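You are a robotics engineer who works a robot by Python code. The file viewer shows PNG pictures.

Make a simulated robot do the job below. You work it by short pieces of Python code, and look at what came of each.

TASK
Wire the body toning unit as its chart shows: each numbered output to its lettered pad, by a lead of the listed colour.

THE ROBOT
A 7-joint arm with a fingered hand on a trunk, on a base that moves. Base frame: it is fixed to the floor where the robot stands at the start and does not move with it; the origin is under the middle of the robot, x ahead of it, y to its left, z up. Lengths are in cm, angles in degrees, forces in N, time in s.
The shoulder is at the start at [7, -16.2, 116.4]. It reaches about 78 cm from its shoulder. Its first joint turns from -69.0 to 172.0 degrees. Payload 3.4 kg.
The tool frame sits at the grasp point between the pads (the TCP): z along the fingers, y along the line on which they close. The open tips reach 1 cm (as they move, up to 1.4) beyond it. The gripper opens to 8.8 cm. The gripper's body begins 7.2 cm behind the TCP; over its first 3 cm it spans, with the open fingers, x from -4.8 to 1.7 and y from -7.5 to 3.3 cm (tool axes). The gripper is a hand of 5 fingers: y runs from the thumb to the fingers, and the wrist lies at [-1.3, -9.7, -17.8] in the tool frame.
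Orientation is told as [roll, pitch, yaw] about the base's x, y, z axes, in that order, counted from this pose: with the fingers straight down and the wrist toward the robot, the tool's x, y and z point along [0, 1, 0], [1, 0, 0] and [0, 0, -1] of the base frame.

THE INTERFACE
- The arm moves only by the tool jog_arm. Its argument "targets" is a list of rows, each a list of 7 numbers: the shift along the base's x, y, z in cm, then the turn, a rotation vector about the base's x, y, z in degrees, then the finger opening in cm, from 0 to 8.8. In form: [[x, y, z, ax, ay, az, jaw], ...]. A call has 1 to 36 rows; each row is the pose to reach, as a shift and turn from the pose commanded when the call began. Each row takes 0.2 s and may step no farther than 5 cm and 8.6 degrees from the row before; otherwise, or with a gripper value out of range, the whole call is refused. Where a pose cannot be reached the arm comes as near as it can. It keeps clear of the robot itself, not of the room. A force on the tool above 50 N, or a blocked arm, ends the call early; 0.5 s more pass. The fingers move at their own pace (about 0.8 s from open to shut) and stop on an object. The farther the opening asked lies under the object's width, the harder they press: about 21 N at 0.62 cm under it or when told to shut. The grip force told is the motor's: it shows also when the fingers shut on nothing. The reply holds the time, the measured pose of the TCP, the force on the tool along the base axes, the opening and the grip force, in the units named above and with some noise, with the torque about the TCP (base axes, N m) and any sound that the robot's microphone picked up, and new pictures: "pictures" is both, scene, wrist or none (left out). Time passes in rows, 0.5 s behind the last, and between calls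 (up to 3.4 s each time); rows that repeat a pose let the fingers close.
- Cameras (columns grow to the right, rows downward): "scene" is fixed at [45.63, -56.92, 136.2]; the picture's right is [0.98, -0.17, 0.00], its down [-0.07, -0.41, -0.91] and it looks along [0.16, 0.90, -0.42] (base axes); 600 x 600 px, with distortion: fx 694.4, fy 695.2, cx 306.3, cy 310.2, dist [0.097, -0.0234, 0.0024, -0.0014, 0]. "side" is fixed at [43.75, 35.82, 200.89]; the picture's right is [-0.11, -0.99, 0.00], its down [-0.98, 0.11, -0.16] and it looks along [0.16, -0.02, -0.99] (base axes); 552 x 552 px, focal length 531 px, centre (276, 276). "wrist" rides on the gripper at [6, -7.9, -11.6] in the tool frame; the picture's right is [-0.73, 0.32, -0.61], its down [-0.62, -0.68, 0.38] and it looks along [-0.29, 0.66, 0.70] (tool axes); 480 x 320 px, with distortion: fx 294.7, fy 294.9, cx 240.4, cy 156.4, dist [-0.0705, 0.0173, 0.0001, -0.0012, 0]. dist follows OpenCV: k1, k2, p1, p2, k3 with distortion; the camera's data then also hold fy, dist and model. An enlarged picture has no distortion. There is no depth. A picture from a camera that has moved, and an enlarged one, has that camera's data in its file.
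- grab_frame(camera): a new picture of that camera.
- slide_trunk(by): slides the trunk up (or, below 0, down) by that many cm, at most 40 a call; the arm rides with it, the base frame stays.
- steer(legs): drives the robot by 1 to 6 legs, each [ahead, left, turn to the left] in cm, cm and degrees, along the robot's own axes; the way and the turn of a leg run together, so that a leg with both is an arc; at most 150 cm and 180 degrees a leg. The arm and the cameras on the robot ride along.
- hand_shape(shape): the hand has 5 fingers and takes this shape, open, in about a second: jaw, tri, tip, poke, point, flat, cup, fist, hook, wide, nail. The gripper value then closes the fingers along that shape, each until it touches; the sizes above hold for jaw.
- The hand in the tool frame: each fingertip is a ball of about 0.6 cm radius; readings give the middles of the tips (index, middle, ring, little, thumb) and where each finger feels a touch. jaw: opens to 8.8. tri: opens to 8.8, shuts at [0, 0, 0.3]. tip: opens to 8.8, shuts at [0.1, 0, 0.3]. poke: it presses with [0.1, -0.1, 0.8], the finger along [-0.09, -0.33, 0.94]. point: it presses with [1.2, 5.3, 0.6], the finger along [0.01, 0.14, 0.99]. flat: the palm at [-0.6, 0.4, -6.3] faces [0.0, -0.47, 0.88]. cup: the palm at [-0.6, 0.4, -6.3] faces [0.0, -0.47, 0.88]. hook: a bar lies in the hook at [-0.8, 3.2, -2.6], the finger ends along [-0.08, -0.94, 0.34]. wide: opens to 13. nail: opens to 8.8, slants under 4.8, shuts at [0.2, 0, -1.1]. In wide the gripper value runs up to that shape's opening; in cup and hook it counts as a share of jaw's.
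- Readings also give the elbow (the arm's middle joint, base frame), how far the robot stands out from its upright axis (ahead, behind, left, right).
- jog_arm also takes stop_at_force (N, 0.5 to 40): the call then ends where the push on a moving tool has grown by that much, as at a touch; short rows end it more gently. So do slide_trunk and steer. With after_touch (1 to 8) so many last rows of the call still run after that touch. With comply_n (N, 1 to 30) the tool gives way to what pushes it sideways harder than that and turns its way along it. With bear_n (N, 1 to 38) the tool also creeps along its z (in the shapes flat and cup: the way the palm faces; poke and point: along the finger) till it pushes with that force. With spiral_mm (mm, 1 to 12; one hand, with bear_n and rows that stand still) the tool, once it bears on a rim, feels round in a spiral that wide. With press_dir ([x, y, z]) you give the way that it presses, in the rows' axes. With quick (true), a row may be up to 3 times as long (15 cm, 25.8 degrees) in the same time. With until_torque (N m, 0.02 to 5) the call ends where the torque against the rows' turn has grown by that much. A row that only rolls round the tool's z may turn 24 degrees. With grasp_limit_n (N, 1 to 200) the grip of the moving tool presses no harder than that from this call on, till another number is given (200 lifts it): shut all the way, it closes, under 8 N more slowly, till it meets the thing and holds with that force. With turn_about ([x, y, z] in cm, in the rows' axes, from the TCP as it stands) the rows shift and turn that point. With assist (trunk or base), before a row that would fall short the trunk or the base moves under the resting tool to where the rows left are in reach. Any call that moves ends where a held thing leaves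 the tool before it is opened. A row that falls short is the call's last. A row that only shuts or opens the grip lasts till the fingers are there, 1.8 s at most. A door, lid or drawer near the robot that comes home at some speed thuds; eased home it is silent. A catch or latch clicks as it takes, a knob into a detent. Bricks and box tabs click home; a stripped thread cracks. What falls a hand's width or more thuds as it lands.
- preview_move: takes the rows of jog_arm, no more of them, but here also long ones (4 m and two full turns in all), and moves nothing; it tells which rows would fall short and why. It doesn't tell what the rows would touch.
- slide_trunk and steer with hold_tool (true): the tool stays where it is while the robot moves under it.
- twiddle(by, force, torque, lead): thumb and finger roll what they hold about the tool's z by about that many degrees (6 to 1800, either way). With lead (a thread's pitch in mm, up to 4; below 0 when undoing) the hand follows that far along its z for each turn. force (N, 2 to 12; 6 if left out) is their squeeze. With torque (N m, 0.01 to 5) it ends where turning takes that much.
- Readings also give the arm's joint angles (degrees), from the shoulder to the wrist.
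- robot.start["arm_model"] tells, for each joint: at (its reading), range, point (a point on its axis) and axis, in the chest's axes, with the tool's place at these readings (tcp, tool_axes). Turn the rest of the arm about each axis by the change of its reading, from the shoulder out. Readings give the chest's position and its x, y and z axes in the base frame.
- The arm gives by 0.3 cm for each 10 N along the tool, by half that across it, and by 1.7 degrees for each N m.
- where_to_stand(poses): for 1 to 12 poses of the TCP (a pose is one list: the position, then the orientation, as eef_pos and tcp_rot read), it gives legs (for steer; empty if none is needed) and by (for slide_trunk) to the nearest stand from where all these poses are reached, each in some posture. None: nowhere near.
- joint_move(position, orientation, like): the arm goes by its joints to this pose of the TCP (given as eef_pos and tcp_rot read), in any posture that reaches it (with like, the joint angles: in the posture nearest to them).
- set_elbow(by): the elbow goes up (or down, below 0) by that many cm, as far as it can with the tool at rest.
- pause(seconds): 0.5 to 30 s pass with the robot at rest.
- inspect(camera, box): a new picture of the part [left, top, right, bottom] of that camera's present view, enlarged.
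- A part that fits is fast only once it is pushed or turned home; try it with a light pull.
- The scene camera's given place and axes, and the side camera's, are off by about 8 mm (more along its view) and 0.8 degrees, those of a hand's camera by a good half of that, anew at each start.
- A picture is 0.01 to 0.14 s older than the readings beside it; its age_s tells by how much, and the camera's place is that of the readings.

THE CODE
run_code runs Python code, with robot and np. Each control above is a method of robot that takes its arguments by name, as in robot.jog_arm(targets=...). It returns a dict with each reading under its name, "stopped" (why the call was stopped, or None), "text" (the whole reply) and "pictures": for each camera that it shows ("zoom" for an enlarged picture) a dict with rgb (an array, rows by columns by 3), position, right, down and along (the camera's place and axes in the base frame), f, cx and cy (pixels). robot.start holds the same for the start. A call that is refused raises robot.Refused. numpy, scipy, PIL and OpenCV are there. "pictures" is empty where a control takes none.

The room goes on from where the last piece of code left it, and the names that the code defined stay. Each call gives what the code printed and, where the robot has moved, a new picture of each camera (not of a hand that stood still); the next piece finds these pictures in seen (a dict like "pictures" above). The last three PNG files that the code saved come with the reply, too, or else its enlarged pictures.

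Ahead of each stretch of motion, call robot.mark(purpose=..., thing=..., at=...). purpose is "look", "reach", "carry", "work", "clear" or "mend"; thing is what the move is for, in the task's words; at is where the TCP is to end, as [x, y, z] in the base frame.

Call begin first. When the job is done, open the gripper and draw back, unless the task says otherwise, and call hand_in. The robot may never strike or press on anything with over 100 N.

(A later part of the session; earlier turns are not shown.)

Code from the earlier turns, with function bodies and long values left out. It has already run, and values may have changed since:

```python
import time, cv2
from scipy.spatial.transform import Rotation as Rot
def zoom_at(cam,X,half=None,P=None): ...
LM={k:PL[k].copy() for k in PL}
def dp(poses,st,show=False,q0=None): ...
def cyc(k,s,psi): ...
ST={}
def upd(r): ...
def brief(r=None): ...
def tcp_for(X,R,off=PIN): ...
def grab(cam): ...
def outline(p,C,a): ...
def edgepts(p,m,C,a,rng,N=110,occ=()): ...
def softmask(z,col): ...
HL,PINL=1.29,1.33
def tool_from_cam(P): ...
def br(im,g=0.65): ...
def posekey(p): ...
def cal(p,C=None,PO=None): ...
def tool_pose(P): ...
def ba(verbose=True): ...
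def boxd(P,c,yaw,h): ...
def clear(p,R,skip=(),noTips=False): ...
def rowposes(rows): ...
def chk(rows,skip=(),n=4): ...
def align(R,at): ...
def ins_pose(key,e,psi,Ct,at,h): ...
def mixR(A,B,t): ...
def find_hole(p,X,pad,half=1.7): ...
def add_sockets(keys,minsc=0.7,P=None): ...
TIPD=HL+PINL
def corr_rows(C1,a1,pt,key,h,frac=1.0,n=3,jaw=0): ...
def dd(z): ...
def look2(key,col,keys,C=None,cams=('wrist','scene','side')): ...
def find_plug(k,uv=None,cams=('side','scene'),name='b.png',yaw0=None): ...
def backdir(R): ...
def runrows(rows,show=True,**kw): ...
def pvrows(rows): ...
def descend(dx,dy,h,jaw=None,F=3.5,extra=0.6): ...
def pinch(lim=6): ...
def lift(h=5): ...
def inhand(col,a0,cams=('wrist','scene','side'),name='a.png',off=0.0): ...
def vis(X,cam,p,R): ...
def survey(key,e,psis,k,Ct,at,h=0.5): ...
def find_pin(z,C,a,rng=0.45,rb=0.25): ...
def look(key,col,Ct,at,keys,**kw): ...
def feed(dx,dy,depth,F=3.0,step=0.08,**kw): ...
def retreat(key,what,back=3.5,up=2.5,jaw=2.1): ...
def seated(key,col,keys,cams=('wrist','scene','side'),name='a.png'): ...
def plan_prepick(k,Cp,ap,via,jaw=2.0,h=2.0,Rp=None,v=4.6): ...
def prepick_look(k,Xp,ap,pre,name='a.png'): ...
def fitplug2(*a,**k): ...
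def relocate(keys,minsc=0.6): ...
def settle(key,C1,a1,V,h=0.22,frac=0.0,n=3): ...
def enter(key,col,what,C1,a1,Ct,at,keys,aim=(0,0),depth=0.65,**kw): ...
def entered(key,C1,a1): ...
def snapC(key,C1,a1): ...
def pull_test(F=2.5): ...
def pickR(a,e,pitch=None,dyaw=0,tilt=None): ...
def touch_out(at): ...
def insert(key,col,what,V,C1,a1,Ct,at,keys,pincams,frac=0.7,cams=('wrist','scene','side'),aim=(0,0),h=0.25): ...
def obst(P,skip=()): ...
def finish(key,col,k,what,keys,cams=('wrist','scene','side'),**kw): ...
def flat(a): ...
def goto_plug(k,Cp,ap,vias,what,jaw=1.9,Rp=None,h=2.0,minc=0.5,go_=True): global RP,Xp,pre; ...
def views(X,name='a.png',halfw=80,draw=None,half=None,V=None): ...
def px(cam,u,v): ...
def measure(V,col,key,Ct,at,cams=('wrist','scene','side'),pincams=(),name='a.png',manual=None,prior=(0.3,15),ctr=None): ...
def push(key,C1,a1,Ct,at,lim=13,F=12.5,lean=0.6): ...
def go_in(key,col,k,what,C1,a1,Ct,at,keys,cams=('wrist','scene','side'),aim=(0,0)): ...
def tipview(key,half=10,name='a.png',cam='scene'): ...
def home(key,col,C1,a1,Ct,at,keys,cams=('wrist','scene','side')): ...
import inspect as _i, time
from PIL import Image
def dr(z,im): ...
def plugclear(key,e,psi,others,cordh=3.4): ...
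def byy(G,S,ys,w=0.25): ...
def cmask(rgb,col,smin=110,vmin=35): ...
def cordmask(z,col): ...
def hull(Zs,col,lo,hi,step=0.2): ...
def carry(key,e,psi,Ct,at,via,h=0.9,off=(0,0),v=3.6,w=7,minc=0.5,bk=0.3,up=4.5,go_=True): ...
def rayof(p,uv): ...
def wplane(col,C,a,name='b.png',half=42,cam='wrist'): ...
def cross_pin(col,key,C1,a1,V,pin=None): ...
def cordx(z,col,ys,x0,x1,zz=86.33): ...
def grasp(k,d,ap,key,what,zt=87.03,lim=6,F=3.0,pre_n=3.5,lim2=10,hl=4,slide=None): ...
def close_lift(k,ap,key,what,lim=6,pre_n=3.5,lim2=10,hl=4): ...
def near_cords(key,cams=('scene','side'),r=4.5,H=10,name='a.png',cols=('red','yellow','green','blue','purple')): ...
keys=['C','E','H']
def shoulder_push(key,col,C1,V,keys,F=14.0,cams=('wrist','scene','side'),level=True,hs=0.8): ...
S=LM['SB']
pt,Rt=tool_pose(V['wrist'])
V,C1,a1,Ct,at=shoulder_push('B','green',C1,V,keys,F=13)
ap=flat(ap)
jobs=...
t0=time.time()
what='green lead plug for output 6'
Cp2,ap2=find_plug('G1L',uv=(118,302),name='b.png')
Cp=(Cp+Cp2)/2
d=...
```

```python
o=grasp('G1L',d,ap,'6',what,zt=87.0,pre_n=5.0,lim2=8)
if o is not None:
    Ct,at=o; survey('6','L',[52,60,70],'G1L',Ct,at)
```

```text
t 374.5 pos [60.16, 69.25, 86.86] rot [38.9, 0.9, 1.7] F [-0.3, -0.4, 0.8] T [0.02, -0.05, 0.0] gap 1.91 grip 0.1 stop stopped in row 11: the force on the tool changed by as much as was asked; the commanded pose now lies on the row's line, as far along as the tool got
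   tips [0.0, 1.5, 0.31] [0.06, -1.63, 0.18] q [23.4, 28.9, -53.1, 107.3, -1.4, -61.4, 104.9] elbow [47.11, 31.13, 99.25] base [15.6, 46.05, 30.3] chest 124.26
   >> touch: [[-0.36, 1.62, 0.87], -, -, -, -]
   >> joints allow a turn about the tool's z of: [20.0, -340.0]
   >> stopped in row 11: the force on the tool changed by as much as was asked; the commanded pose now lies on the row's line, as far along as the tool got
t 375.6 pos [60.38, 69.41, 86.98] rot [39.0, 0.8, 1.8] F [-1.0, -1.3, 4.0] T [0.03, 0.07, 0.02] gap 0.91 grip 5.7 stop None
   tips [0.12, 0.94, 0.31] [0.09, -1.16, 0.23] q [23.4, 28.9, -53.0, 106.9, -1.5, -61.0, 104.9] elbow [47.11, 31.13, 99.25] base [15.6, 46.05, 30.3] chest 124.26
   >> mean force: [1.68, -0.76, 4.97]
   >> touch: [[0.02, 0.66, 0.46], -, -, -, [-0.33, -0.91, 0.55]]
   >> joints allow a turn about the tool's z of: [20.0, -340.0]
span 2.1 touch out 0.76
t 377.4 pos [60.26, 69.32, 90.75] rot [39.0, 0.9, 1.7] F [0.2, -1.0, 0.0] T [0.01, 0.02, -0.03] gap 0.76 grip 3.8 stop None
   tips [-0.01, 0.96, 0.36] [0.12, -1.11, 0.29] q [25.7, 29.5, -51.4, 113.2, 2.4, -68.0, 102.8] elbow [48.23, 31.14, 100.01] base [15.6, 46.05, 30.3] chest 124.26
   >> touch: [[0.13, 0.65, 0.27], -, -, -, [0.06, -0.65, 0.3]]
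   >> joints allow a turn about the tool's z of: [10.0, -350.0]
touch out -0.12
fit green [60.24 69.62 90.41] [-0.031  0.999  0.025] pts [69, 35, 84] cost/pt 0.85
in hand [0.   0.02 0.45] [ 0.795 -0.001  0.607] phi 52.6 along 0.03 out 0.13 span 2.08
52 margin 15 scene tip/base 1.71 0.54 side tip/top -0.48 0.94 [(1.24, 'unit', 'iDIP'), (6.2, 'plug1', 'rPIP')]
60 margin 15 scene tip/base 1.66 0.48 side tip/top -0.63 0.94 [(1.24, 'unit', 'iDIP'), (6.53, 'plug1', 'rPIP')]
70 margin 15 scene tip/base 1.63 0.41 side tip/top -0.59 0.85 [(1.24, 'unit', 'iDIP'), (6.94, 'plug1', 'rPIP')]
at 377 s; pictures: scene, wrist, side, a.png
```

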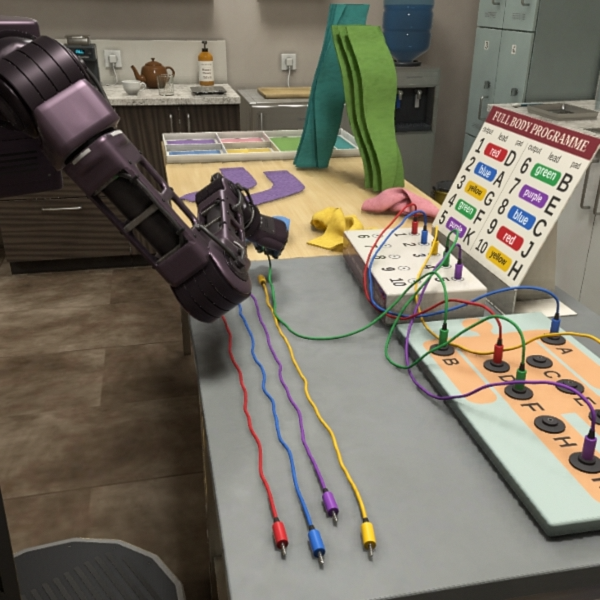

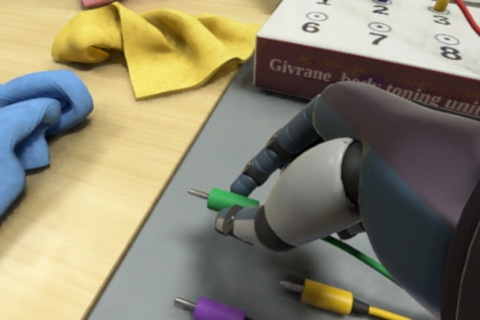

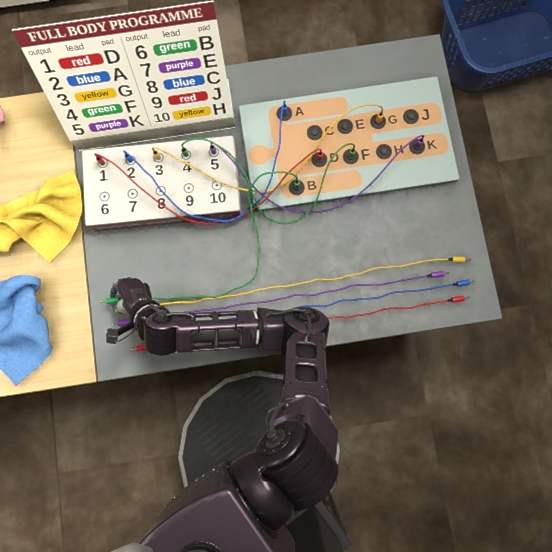

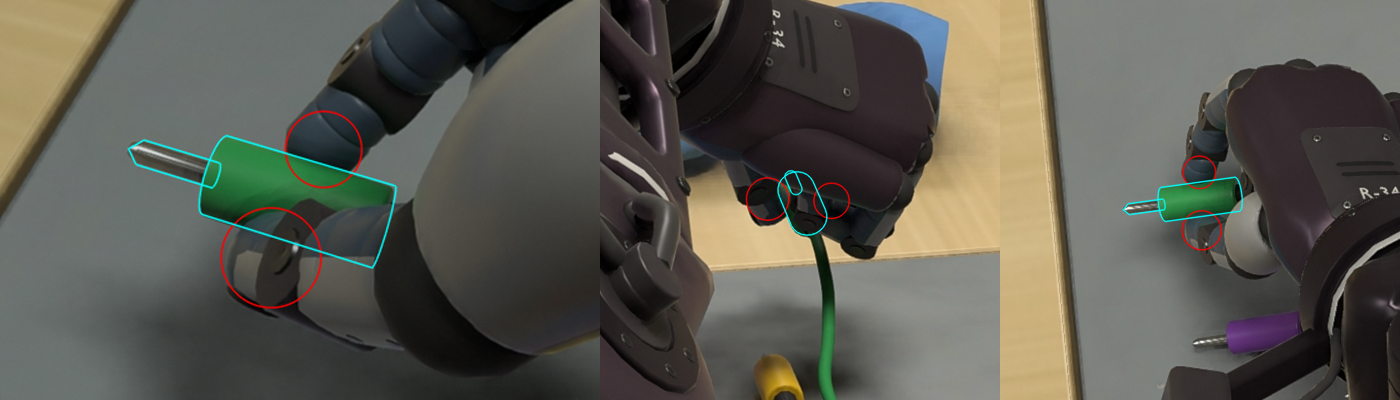

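```python
keys=['6','7']
if carry('6','L',60,Ct,at,[((63,69,96),0.15),((74,69,100.5),0.65)],h=0.9,bk=1.0,up=3.5):
    V,C1,a1,Ct,at=look('6','green',Ct,at,keys,pincams=('scene','wrist'))
```

```text
clearance [(2.92, 'unit', 'tTip', 17), (5.93, 'table', 'tTip', 0), (5.97, 'P1L', 'tTip', 0), (5.98, 'Y1L', 'tTip', 0)]
18 rows ok
t 382.0 pos [81.9, 69.6, 96.12] rot [-52.5, -0.5, 60.1] F [-0.1, -1.0, -0.8] T [0.04, 0.0, 0.01] gap 0.73 grip 3.9 stop None
   tips [0.03, 1.03, 0.44] [0.15, -0.98, 0.21] q [76.8, 19.2, -101.5, 67.3, 17.0, -61.2, 32.5] elbow [58.39, 44.09, 116.75] base [15.6, 46.05, 30.3] chest 124.16
   >> touch: [[0.12, 0.65, 0.41], -, -, -, [0.06, -0.5, 0.24]]
   >> joints allow a turn about the tool's z of: [70.0, -60.0]
6 0.7 [ 0.04 -0.  ]; 7 0.89 [ 0.04 -0.01]; 
wrist offset [ 0.02  0.01  0.03 -0.   -0.    0.  ] cost 0.1
fit pts [70, 78, 55] cost 10.5 wrist shift [ 0.01 -0.02  0.02] tip sd [0.039 0.043 0.016]
fit pts [69, 78, 51] cost 12.2 wrist shift [ 0.01 -0.02  0.02] tip sd [0.014 0.024 0.014]
in hand [0.07 0.09 0.52] [0.805 0.025 0.593] phi 53.6 along/out 0.1 0.17 
   tilt 2.2 TIP-hole [-0.03  0.16  0.75] centre-hole [-0.03  0.05  3.44] {'scene': 4.4, 'wrist': 3.89}
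at 382 s; pictures: scene, wrist, side, a.png
```

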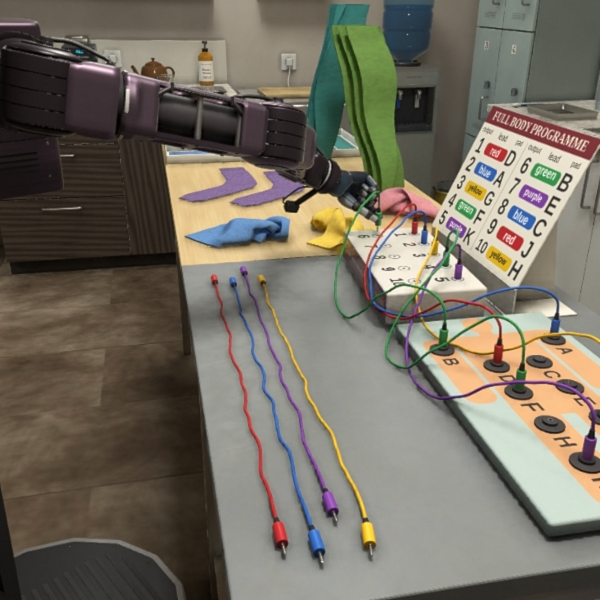

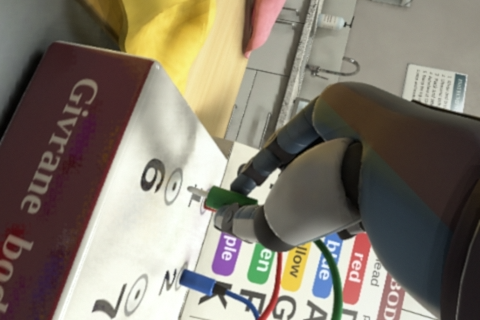

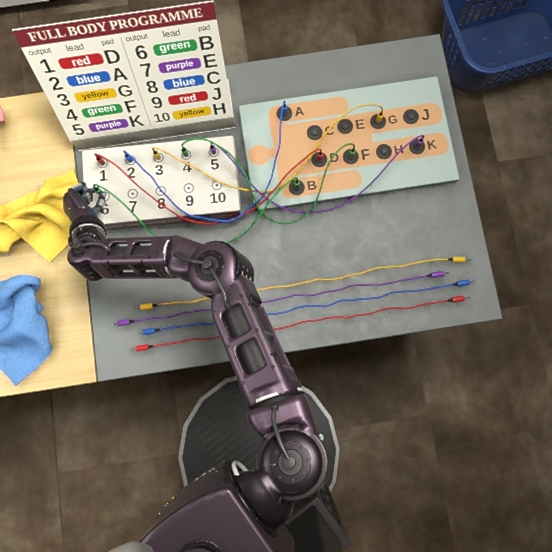

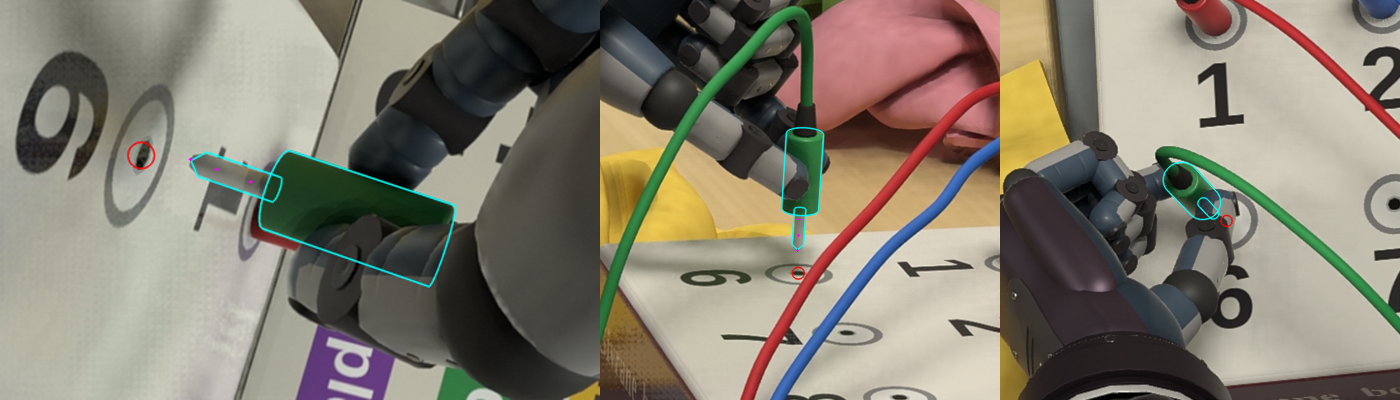

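```python
def outof(Ct,at):
    Fi=np.array(ST['r']['fingertips']);M=(Fi[0]+Fi[4])/2;n=np.cross([0,1,0],at);n*=np.sign(n[2]);return float((Ct-M)@n)
def line_enter(key,col,what,V,C1,a1,Ct,at,keys,pincams,frac=0.8,h=0.25,cams=('wrist','scene','side')):
    tilt=np.degrees(np.arccos(-a1[2]));settle(key,C1,a1,V,h=h,frac=frac if tilt>3 else 0)
    V,C1,a1,Ct,at=look(key,col,Ct,at,keys,pincams=pincams,cams=cams,prior=(0.12,2.5),name='a.png')
    d=C1+a1*TIPD-LM['S'+key]
    if np.hypot(*d[:2])>0.3 or not 0.03<d[2]<0.6:print('NOT ALIGNED');return False,(V,C1,a1,Ct,at)
    V,C1,a1,Ct,at=enter(key,col,what,C1,a1,Ct,at,keys,cams=cams,name='b.png',prior=(0.15,3),depth=0.75)
    ok=entered(key,C1,a1);print('ENTERED',ok,'out',round(outof(Ct,at),2),touch_out(at));return ok,(V,C1,a1,Ct,at)
ok,(V,C1,a1,Ct,at)=line_enter('6','green',what,V,C1,a1,Ct,at,keys,('scene','wrist'))
```

```text
t 383.0 pos [82.04, 69.42, 95.56] rot [-52.6, -0.1, 60.1] F [0.6, -0.5, -0.1] T [-0.03, 0.0, 0.02] gap 0.66 grip 3.7 stop None
   tips [0.03, 1.03, 0.44] [0.13, -1.1, 0.25] q [76.3, 18.8, -101.6, 66.4, 16.9, -60.8, 32.3] elbow [58.59, 44.24, 116.43] base [15.6, 46.05, 30.3] chest 124.16
   >> touch: [[0.13, 0.71, 0.35], -, -, -, [0.14, -0.68, 0.33]]
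   >> joints allow a turn about the tool's z of: [70.0, -60.0]
6 0.57 [0.04 0.03]; 7 0.89 [0.04 0.01]; 
wrist offset [ 0.01  0.    0.04 -0.   -0.    0.  ] cost 0.1
fit pts [69, 78, 57] cost 10.7 wrist shift [ 0.02 -0.02  0.03] tip sd [0.037 0.043 0.018]
fit pts [69, 69, 48] cost 27.6 wrist shift [ 0.03 -0.02  0.1 ] tip sd [0.014 0.027 0.031]
in hand [0.07 0.09 0.62] [0.805 0.03  0.592] phi 53.6 along/out 0.16 0.23 
   tilt 2.0 TIP-hole [0.   0.06 0.09] centre-hole [ 0.01 -0.03  2.78] {'scene': 3.95, 'wrist': 4.31}
t 385.8 pos [82.07, 69.32, 94.96] rot [-52.5, 0.0, 60.0] F [-0.2, 0.1, 1.8] T [-0.01, -0.05, 0.0] gap 0.66 grip 3.5 stop None
   tips [0.03, 1.03, 0.44] [0.08, -1.01, 0.29] q [75.6, 18.7, -101.6, 65.4, 16.2, -60.0, 32.7] elbow [58.51, 44.27, 116.04] base [15.6, 46.05, 30.3] chest 124.16
   >> touch: [[0.14, 0.69, 0.33], -, -, -, [0.06, -0.62, 0.28]]
   >> joints allow a turn about the tool's z of: [60.0, -60.0]
6 0.43 [-0.   -0.09]; 7 0.89 [-0.01 -0.08]; 
wrist offset [ 0.01  0.06 -0.03  0.    0.    0.01] cost 0.2
fit pts [67, 77, 56] cost 10.0 wrist shift [ 0.03 -0.06  0.03] tip sd [0.037 0.046 0.017]
in hand [0.02 0.03 0.47] [0.83  0.078 0.552] phi 56.4 along/out 0.03 0.11 
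   tilt 5.8 TIP-hole [ 0.05  0.08 -0.35] centre-hole [ 0.1  -0.19  2.33] {}
ENTERED True out 0.11 -0.16
at 386 s; pictures: scene, wrist, side, a.png, b.png
```

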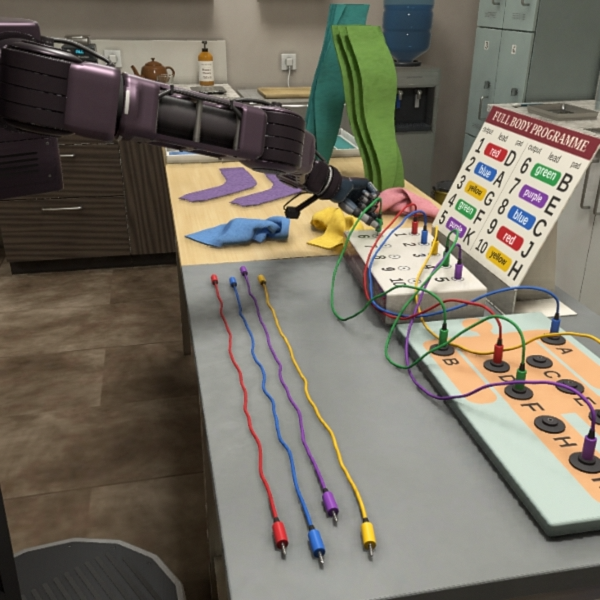

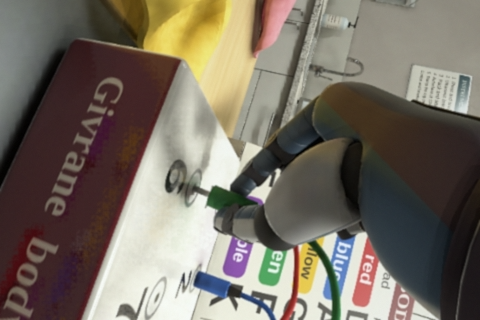

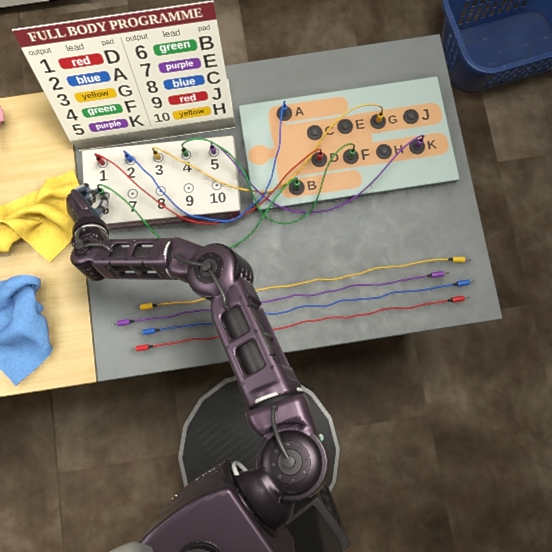

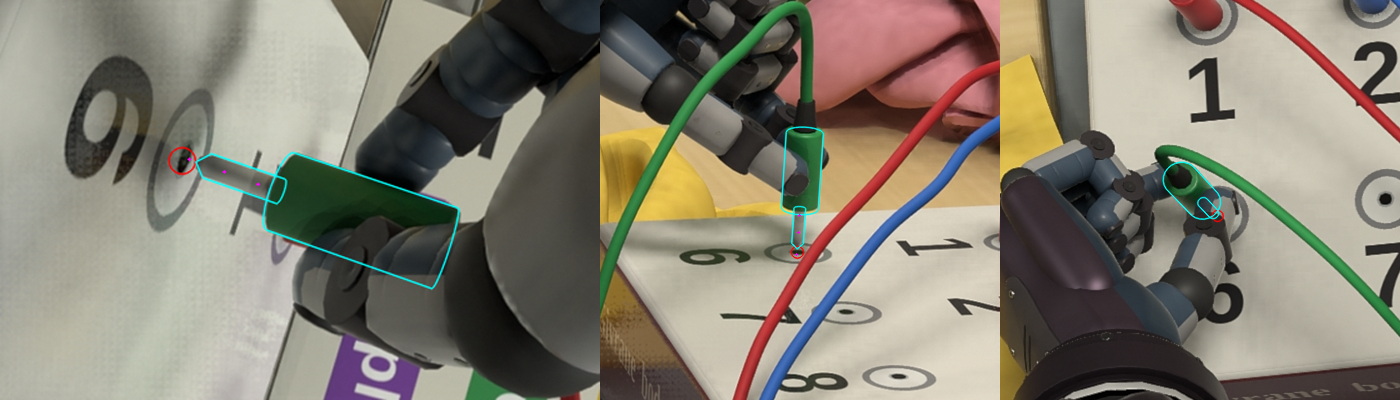

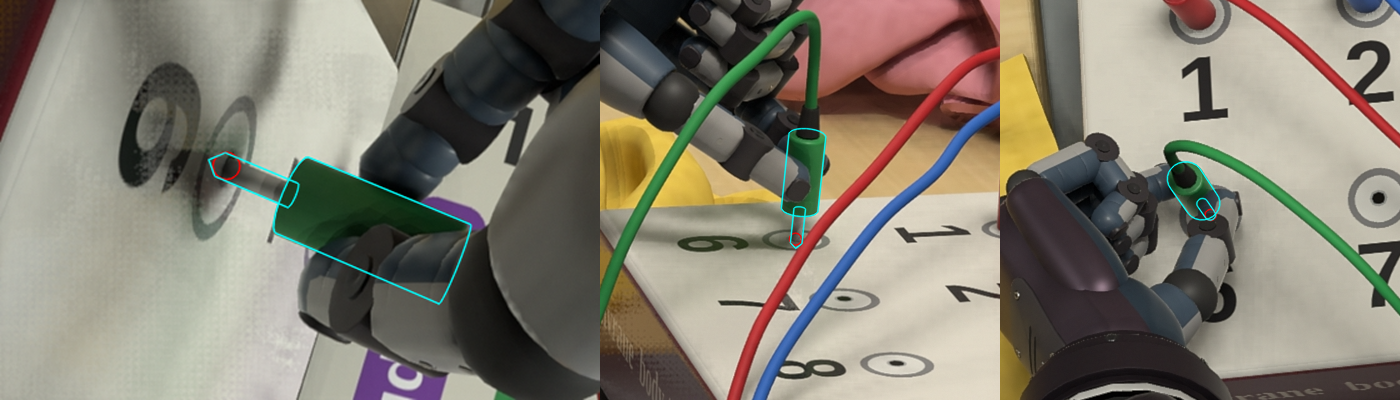

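```python
def push(key,C1,a1,Ct,at,lim=13,F=12.5,lean=0.6,extra=0.9):
    S=LM['S'+key];Fi=np.array(ST['r']['fingertips']);M=(Fi[0]+Fi[4])/2;n=np.cross([0,1,0],at);n*=np.sign(n[2]);out=float(np.clip((Ct-M)@n,-0.2,0.3))
    f=S-C1+ST['R']@n*out*lean;D=C1[2]-S[2]-1.33+extra;N=int(np.ceil(D/0.16));print('lean',f[:2].round(2),'depth',round(D,2))
    r=runrows([[f[0]*min(1,i/3),f[1]*min(1,i/3),-D*i/N,0,0,0,0] for i in range(1,N+1)],stop_at_force=F,grasp_limit_n=lim)
    return 'snap' in r['text']
def home(key,col,C1,a1,Ct,at,keys,cams=('wrist','scene','side'),**kw):
    sn=push(key,snapC(key,C1,a1),a1,Ct,at,**kw);print('SNAP',sn)
    S=LM['S'+key];V=views(S+[0,0,1.5],name=None);relocate(keys);pt,Rt=tool_pose(V['wrist'])
    C0_=np.r_[S[:2],max(S[2]+(1.33 if sn else 1.7),(pt+Rt@(Ct-at*0.2))[2])]
    C1,a1,Ct,at=measure(V,col,key,Rt.T@(C0_-pt),Rt.T@np.array([0,0,-1.]),cams,name='b.png',prior=(np.array([.05,.05,.4]),4))
    return sn and C1[2]-S[2]<1.45,(V,C1,a1,Ct,at)
sn,(V,C1,a1,Ct,at)=home('6','green',C1,a1,Ct,at,keys,lim=16,F=15,extra=1.15);print(sn)
```

```text
lean [-0.02  0.19] depth 2.15
t 389.1 pos [81.96, 69.57, 93.38] rot [-53.0, -0.5, 60.1] F [-0.5, 0.0, 16.4] T [0.04, -0.05, -0.03] gap 0.71 grip 15.8 stop None
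   tips [-0.04, 1.0, 0.3] [-0.22, -0.9, 0.18] q [73.4, 16.8, -101.5, 61.6, 14.0, -58.3, 33.8] elbow [57.79, 44.89, 114.93] base [15.6, 46.05, 30.3] chest 124.22
   >> touch: [[0.0, 0.78, 0.29], -, -, -, [-0.19, -0.47, 0.19]]
   >> joints allow a turn about the tool's z of: [60.0, -60.0]
   >> heard: snap
SNAP True
6 0.1 [-0.01  0.09]; 7 0.92 [-0.01  0.08]; 
wrist offset [-0.01 -0.06  0.02 -0.   -0.   -0.01] cost 0.1
fit pts [58, 69, 41] cost 14.9 wrist shift [0.02 0.04 0.02] tip sd [0.046 0.048 0.019]
in hand [-0.34  0.13  0.32] [ 0.786 -0.034  0.617] phi 51.9 along/out -0.12 0.19 
   tilt 2.0 TIP-hole [ 0.01 -0.03 -1.38] centre-hole [-0.    0.06  1.3 ] {}
True
at 389 s; pictures: scene, wrist, side, b.png
```

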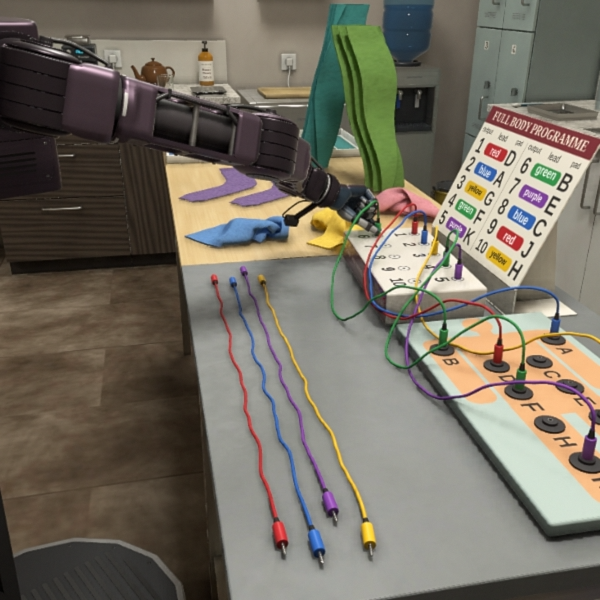

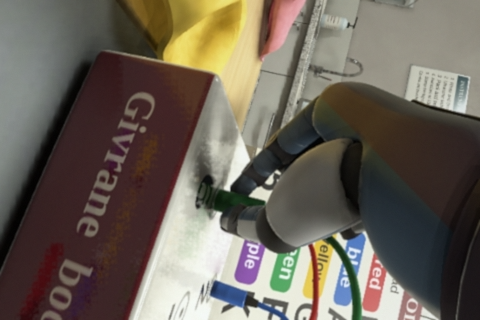

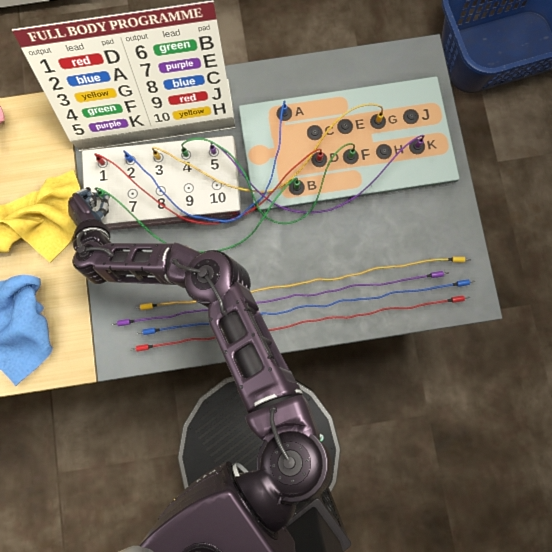

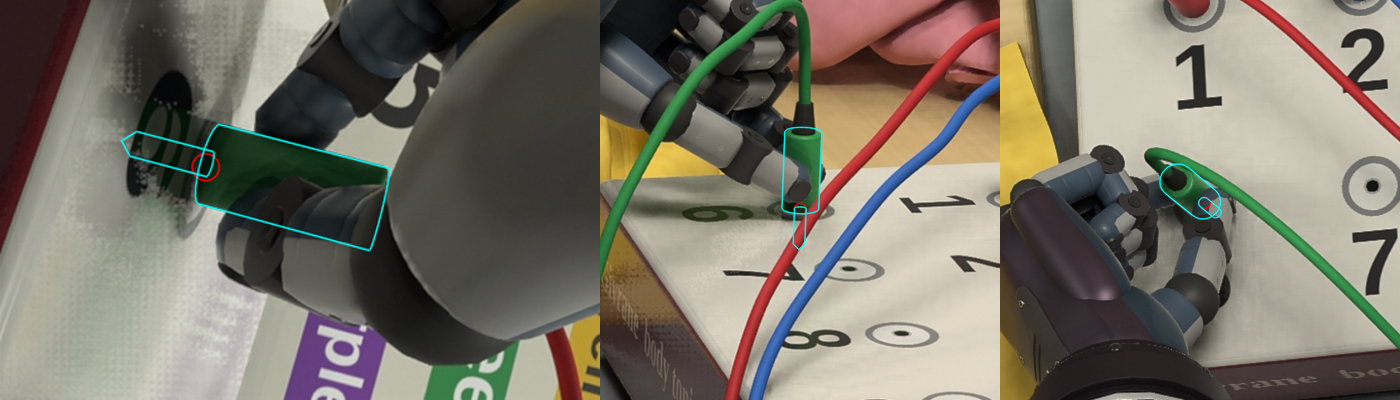

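```python
print(finish('6','green','G1',what,keys,back=4.5,up=1.5))
Cp,ap=find_plug('Y1L',uv=(146,306),name='b.png'); ap=flat(ap)
near_cords('10')
```

```text
pull: F [1.1, -0.8, -4.0] pos [82.03, 69.5, 93.97] stopped in row 9:  []
6 0.41 [0.09 0.04]; 
no landmarks
fit pts [74, 87, 63] cost 11.9 wrist shift [ 0.03  0.01 -0.03] tip sd [0.024 0.027 0.019]
SEATED? 6 centre-hole [-0.02 -0.01  1.29] tilt 2.3
True
fit yellow [58.66 63.6  86.4 ] [-0.015  0.994  0.113] pts [110, 89] cost/pt 1.96
Y1L [58.66 63.6  86.4 ] yaw 90.8 was [58.57 63.57 86.92]
yellow n 761 nearest [ 0.5 -0.3  1. ] from [-1.3 -4.5  0.1] to [3.6 4.3 2.4]
green n 156 nearest [ 3.6 -3.3  8.5] from [ 3.3 -4.2  7.5] to [ 4.4 -2.4  8.7]
green n 220 nearest [ 3.  -4.4  6.3] from [ 2.9 -4.5  6. ] to [ 4.4 -3.3  6.4]
purple n 49 nearest [ 3.5 -3.6  5.7] from [ 2.3 -4.5  4.9] to [ 4.1 -3.2  6.3]
at 393 s; pictures: scene, wrist, side, c.png, b.png, a.png
```

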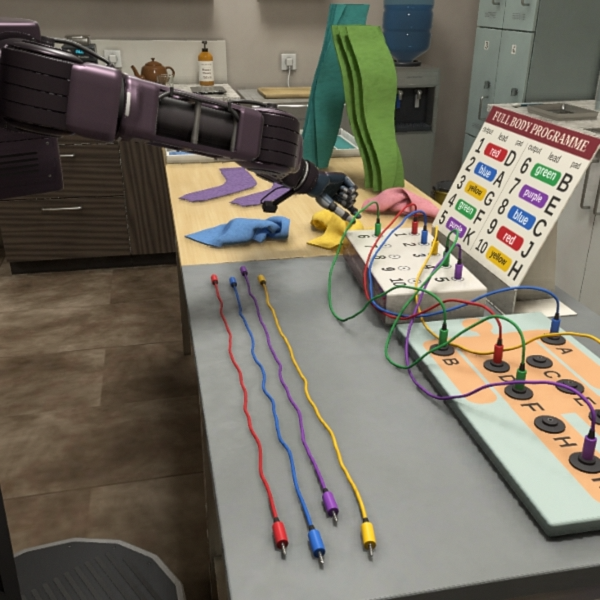

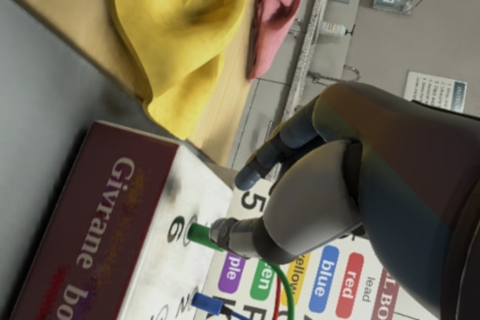

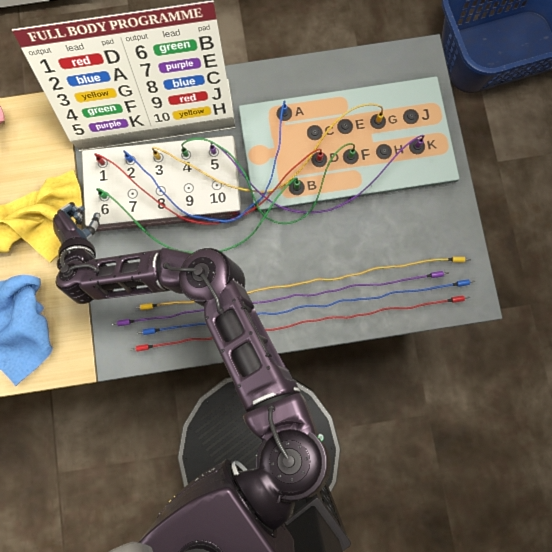

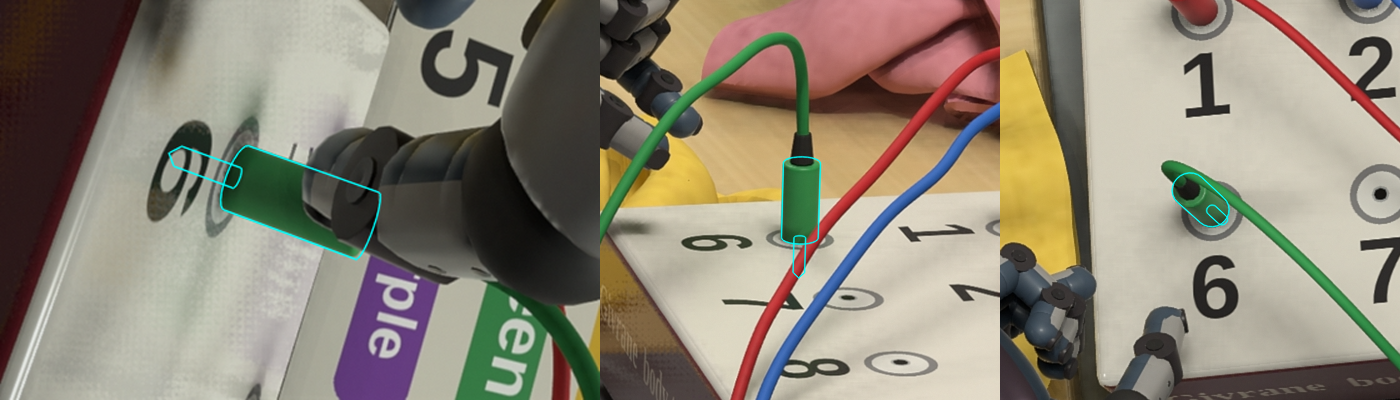

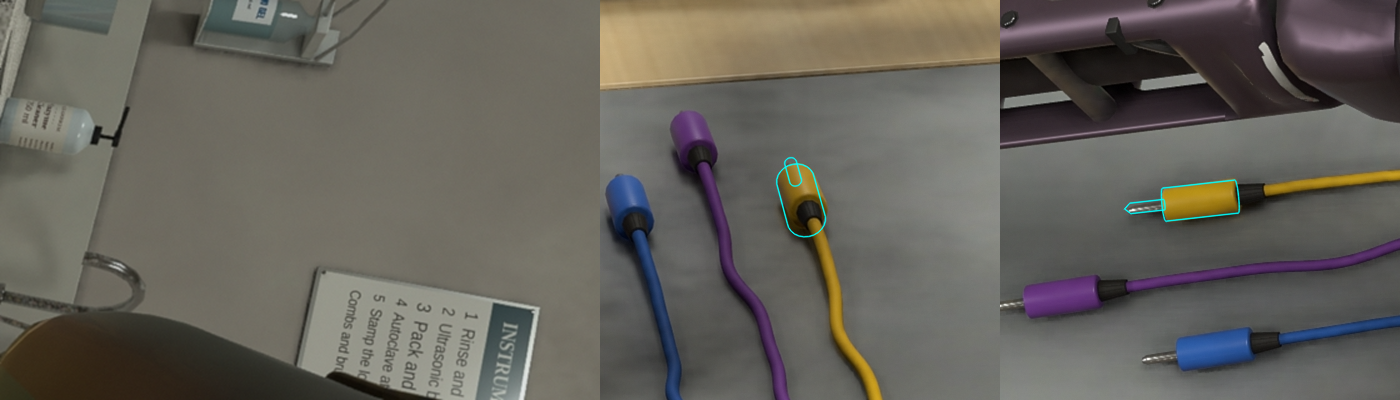

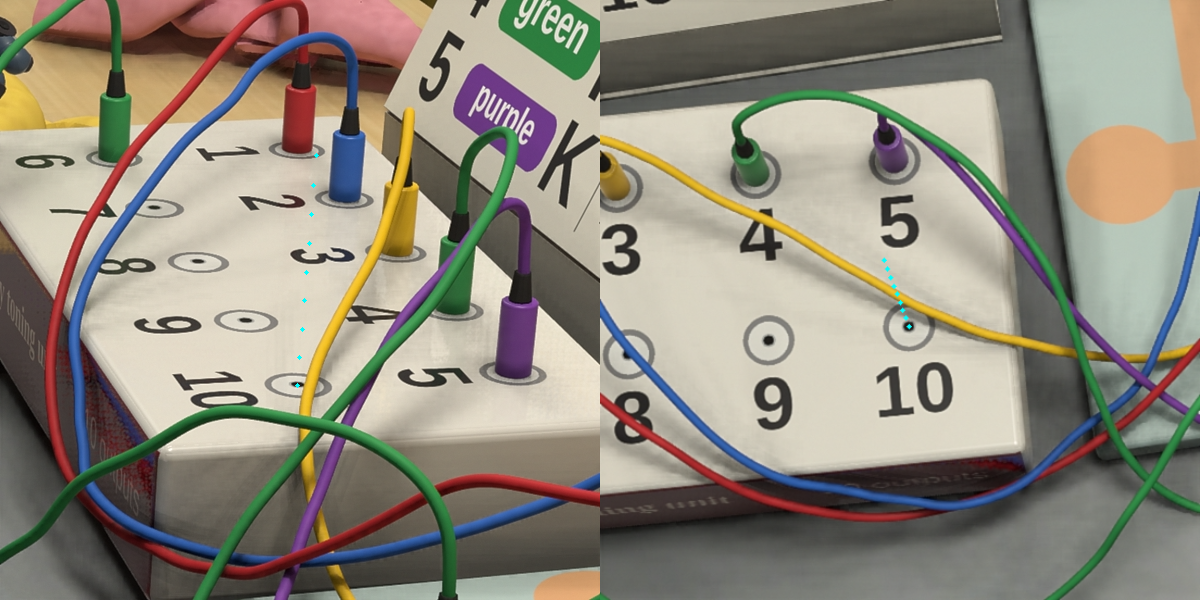

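```python
S=LM['S10']
Z=[zoom_at(c,S+[0,0,1],half=30,P=cal(grab(c))) for c in ('scene','side')]
G=hull(Z,'yellow',S+[-3,-5,-0.5],S+[4,5,5],0.06)
for y in np.arange(-4,4.1,0.8):
    g=G[np.abs(G[:,1]-S[1]-y)<0.1]-S
    if len(g):print(round(y,1),g.mean(0).round(2),len(g))
Image.fromarray(np.hstack([cv2.resize(z['rgb'],(600,600)) for z in Z])).save('a.png')
```

```text
-4.0 [-1.15 -4.01  0.58] 240
-3.2 [-0.83 -3.2   0.55] 251
-2.4 [-0.5  -2.42  0.63] 339
-1.6 [-0.1  -1.61  0.85] 420
-0.8 [ 0.31 -0.8   1.01] 288
-0.0 [ 0.76 -0.02  1.24] 273
0.8 [1.31 0.79 1.54] 330
1.6 [1.85 1.6  1.76] 238
2.4 [2.36 2.38 1.93] 238
3.2 [2.94 3.19 2.16] 318
4.0 [3.52 4.   2.42] 244
at 393 s; pictures: a.png
```

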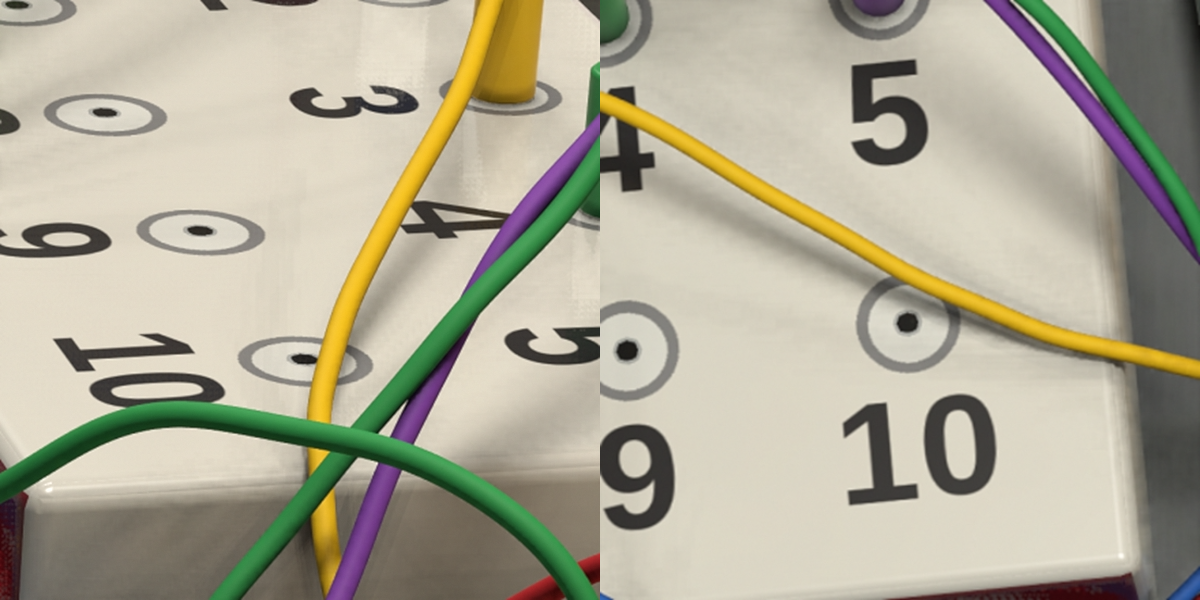

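```python
Cp2,ap2=find_plug('Y1L',uv=(146,306),cams=('side',),name='b.png'); Cp=(Cp+Cp2)/2; ap=flat(ap2)
what='yellow lead plug for output 10'
d=goto_plug('Y1L',Cp,ap,[[((72,73,99),0.15),((62,65.5,98),0.75)],[((72,72,100),0.3),((64,63,99),0.9)]],what)
```

```text
fit yellow [58.58 63.44 86.92] [-0.03  1.    0.  ] pts [103] cost/pt 1.62
Y1L [58.58 63.44 86.92] yaw 91.7 was [58.57 63.57 86.92]
clearance [(2.13, 'table', 'tTip', 16), (3.13, 'B1L', 'tTip', 16), (3.22, 'P1L', 'tTip', 16), (4.17, 'unit', 'iTip', 0)]
via [((72, 73, 99), 0.15), ((62, 65.5, 98), 0.75)] 17 rows; at pick [(0.71, 'table', 'lPIP'), (1.97, 'B1L', 'tIP'), (3.57, 'P1L', 'tIP')]
t 397.8 pos [58.62, 63.13, 89.19] rot [39.4, 1.1, 1.5] F [0.1, 0.1, -0.1] T [0.01, -0.05, 0.02] gap 1.97 grip 0.1 stop None
   tips [-0.04, 1.52, 0.34] [0.02, -1.62, 0.24] q [51.9, 48.2, -94.3, 121.5, -2.5, -64.5, 140.7] elbow [55.5, 26.72, 110.05] base [15.6, 46.05, 30.3] chest 124.21
   >> joints allow a turn about the tool's z of: [50.0, -60.0]
cam tool [58.7  63.12 89.17] reading [58.62 63.13 89.19] to go [-0.03  0.17 -0.06]
at 398 s; pictures: scene, wrist, side, b.png, a.png
```

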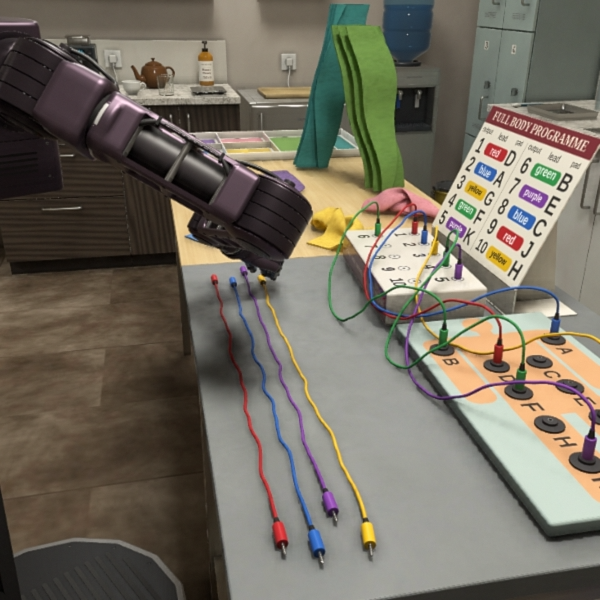

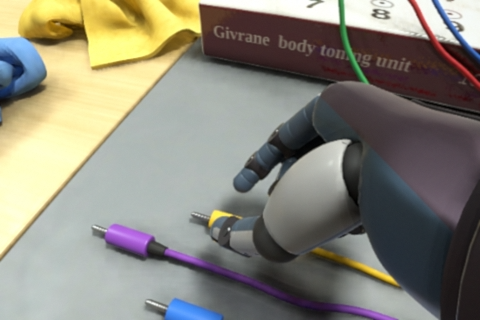

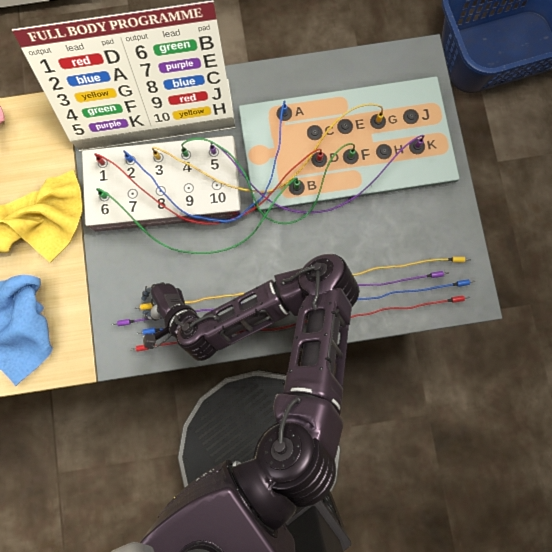

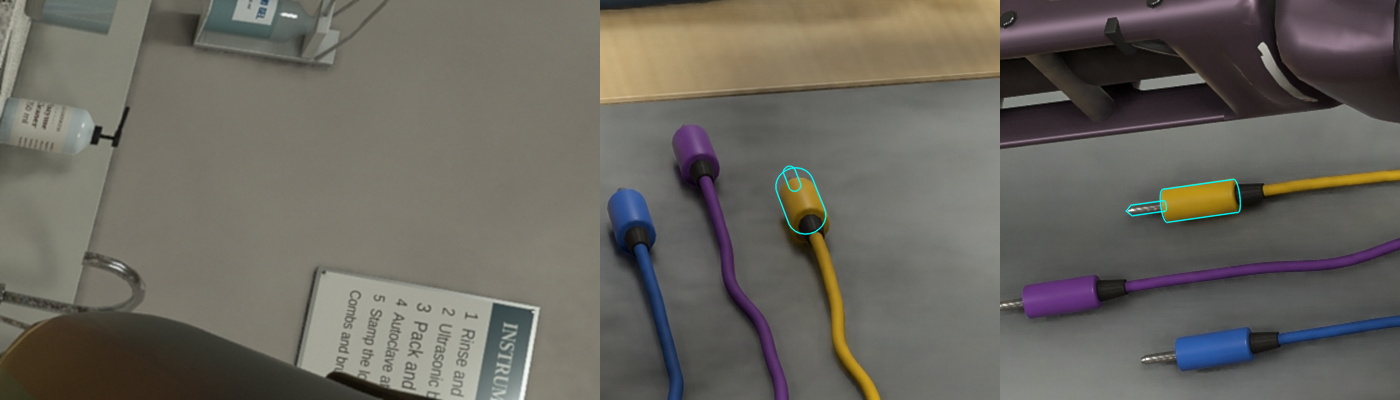

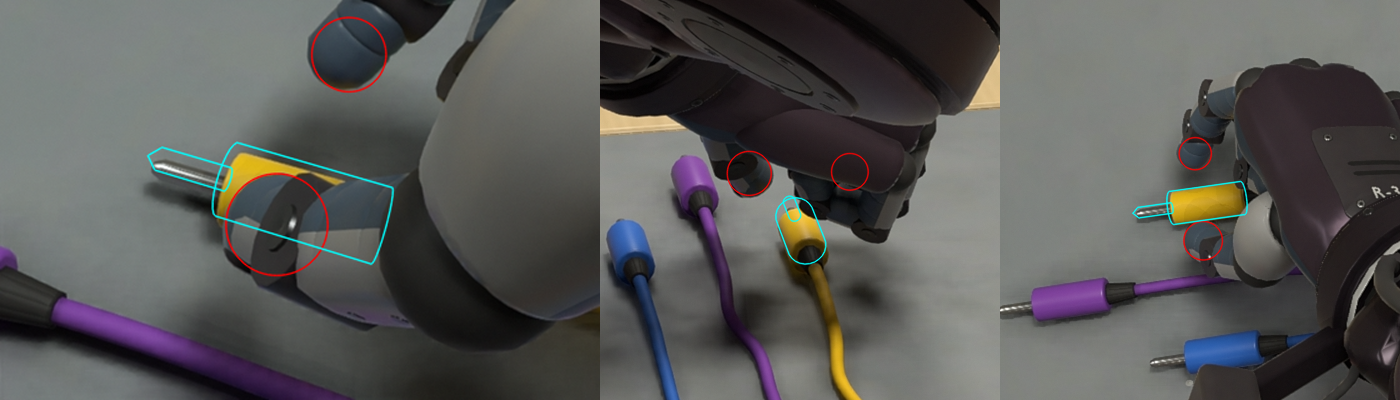

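```python
o=grasp('Y1L',d,ap,'10',what,zt=87.0,pre_n=5.0,lim2=8)
if o is not None:
    Ct,at=o; survey('10','L',[52,60,70,80],'Y1L',Ct,at)
```

```text
t 400.4 pos [58.7, 63.36, 87.08] rot [39.4, 1.0, 1.5] F [-0.4, 0.1, 1.3] T [0.01, 0.01, -0.03] gap 1.98 grip 0.0 stop stopped in row 10: the force on the tool changed by as much as was asked; the commanded pose now lies on the row's line, as far along as the tool got
   tips [-0.04, 1.52, 0.34] [0.09, -1.57, 0.21] q [49.1, 46.7, -94.1, 117.6, -5.5, -62.2, 141.7] elbow [55.18, 27.18, 109.09] base [15.6, 46.05, 30.3] chest 124.21
   >> touch: [[-0.5, 1.63, 0.85], -, -, -, -]
   >> joints allow a turn about the tool's z of: [60.0, -60.0]
   >> stopped in row 10: the force on the tool changed by as much as was asked; the commanded pose now lies on the row's line, as far along as the tool got
t 401.6 pos [58.8, 63.35, 87.09] rot [39.4, 0.7, 1.4] F [0.8, 0.2, 4.1] T [0.07, -0.05, 0.02] gap 0.82 grip 6.2 stop None
   tips [0.08, 1.02, 0.28] [0.06, -1.05, 0.3] q [49.0, 46.8, -94.0, 117.4, -5.7, -62.0, 141.8] elbow [54.96, 26.64, 108.8] base [15.6, 46.05, 30.3] chest 124.21
   >> mean force: [0.67, -0.64, 4.87]
   >> touch: [[-0.08, 0.86, 0.64], -, -, -, [-0.01, -0.81, 0.35]]
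   >> joints allow a turn about the tool's z of: [60.0, -60.0]
span 2.07 touch out 0.51
t 403.2 pos [58.63, 63.35, 90.75] rot [39.2, 0.9, 1.4] F [-0.1, -0.6, 0.3] T [-0.05, 0.0, -0.01] gap 0.77 grip 3.6 stop None
   tips [-0.01, 1.03, 0.42] [0.02, -1.11, 0.13] q [52.1, 48.5, -91.8, 123.9, 0.1, -66.5, 138.2] elbow [55.8, 26.4, 110.32] base [15.6, 46.05, 30.3] chest 124.21
   >> touch: [[0.07, 0.59, 0.43], -, -, -, [-0.05, -0.63, 0.16]]
   >> joints allow a turn about the tool's z of: [50.0, -60.0]
touch out 0.03
fit yellow [58.6  63.59 90.46] [-0.061  0.997  0.057] pts [69, 21, 100] cost/pt 0.8
in hand [-0.06 -0.02  0.4 ] [ 0.808 -0.035  0.588] phi 54.0 along 0.02 out 0.14 span 2.16
52 margin 13 scene tip/base 1.48 0.34 side tip/top -0.29 0.34 [(1.17, 'unit', 'tIP'), (6.3, 'plug5', 'rPIP')]
60 margin 13 scene tip/base 1.44 0.28 side tip/top -0.15 0.16 [(1.17, 'unit', 'tIP'), (6.63, 'plug5', 'rPIP')]
70 margin 13 scene tip/base 1.41 0.22 side tip/top 0.02 -0.1 [(1.17, 'unit', 'tIP'), (7.02, 'plug5', 'rPIP')]
80 margin 13 scene tip/base 1.4 0.2 side tip/top -0.33 -0.36 [(1.17, 'unit', 'tIP'), (7.2, 'board', 'tIP')]
at 403 s; pictures: scene, wrist, side, a.png
```

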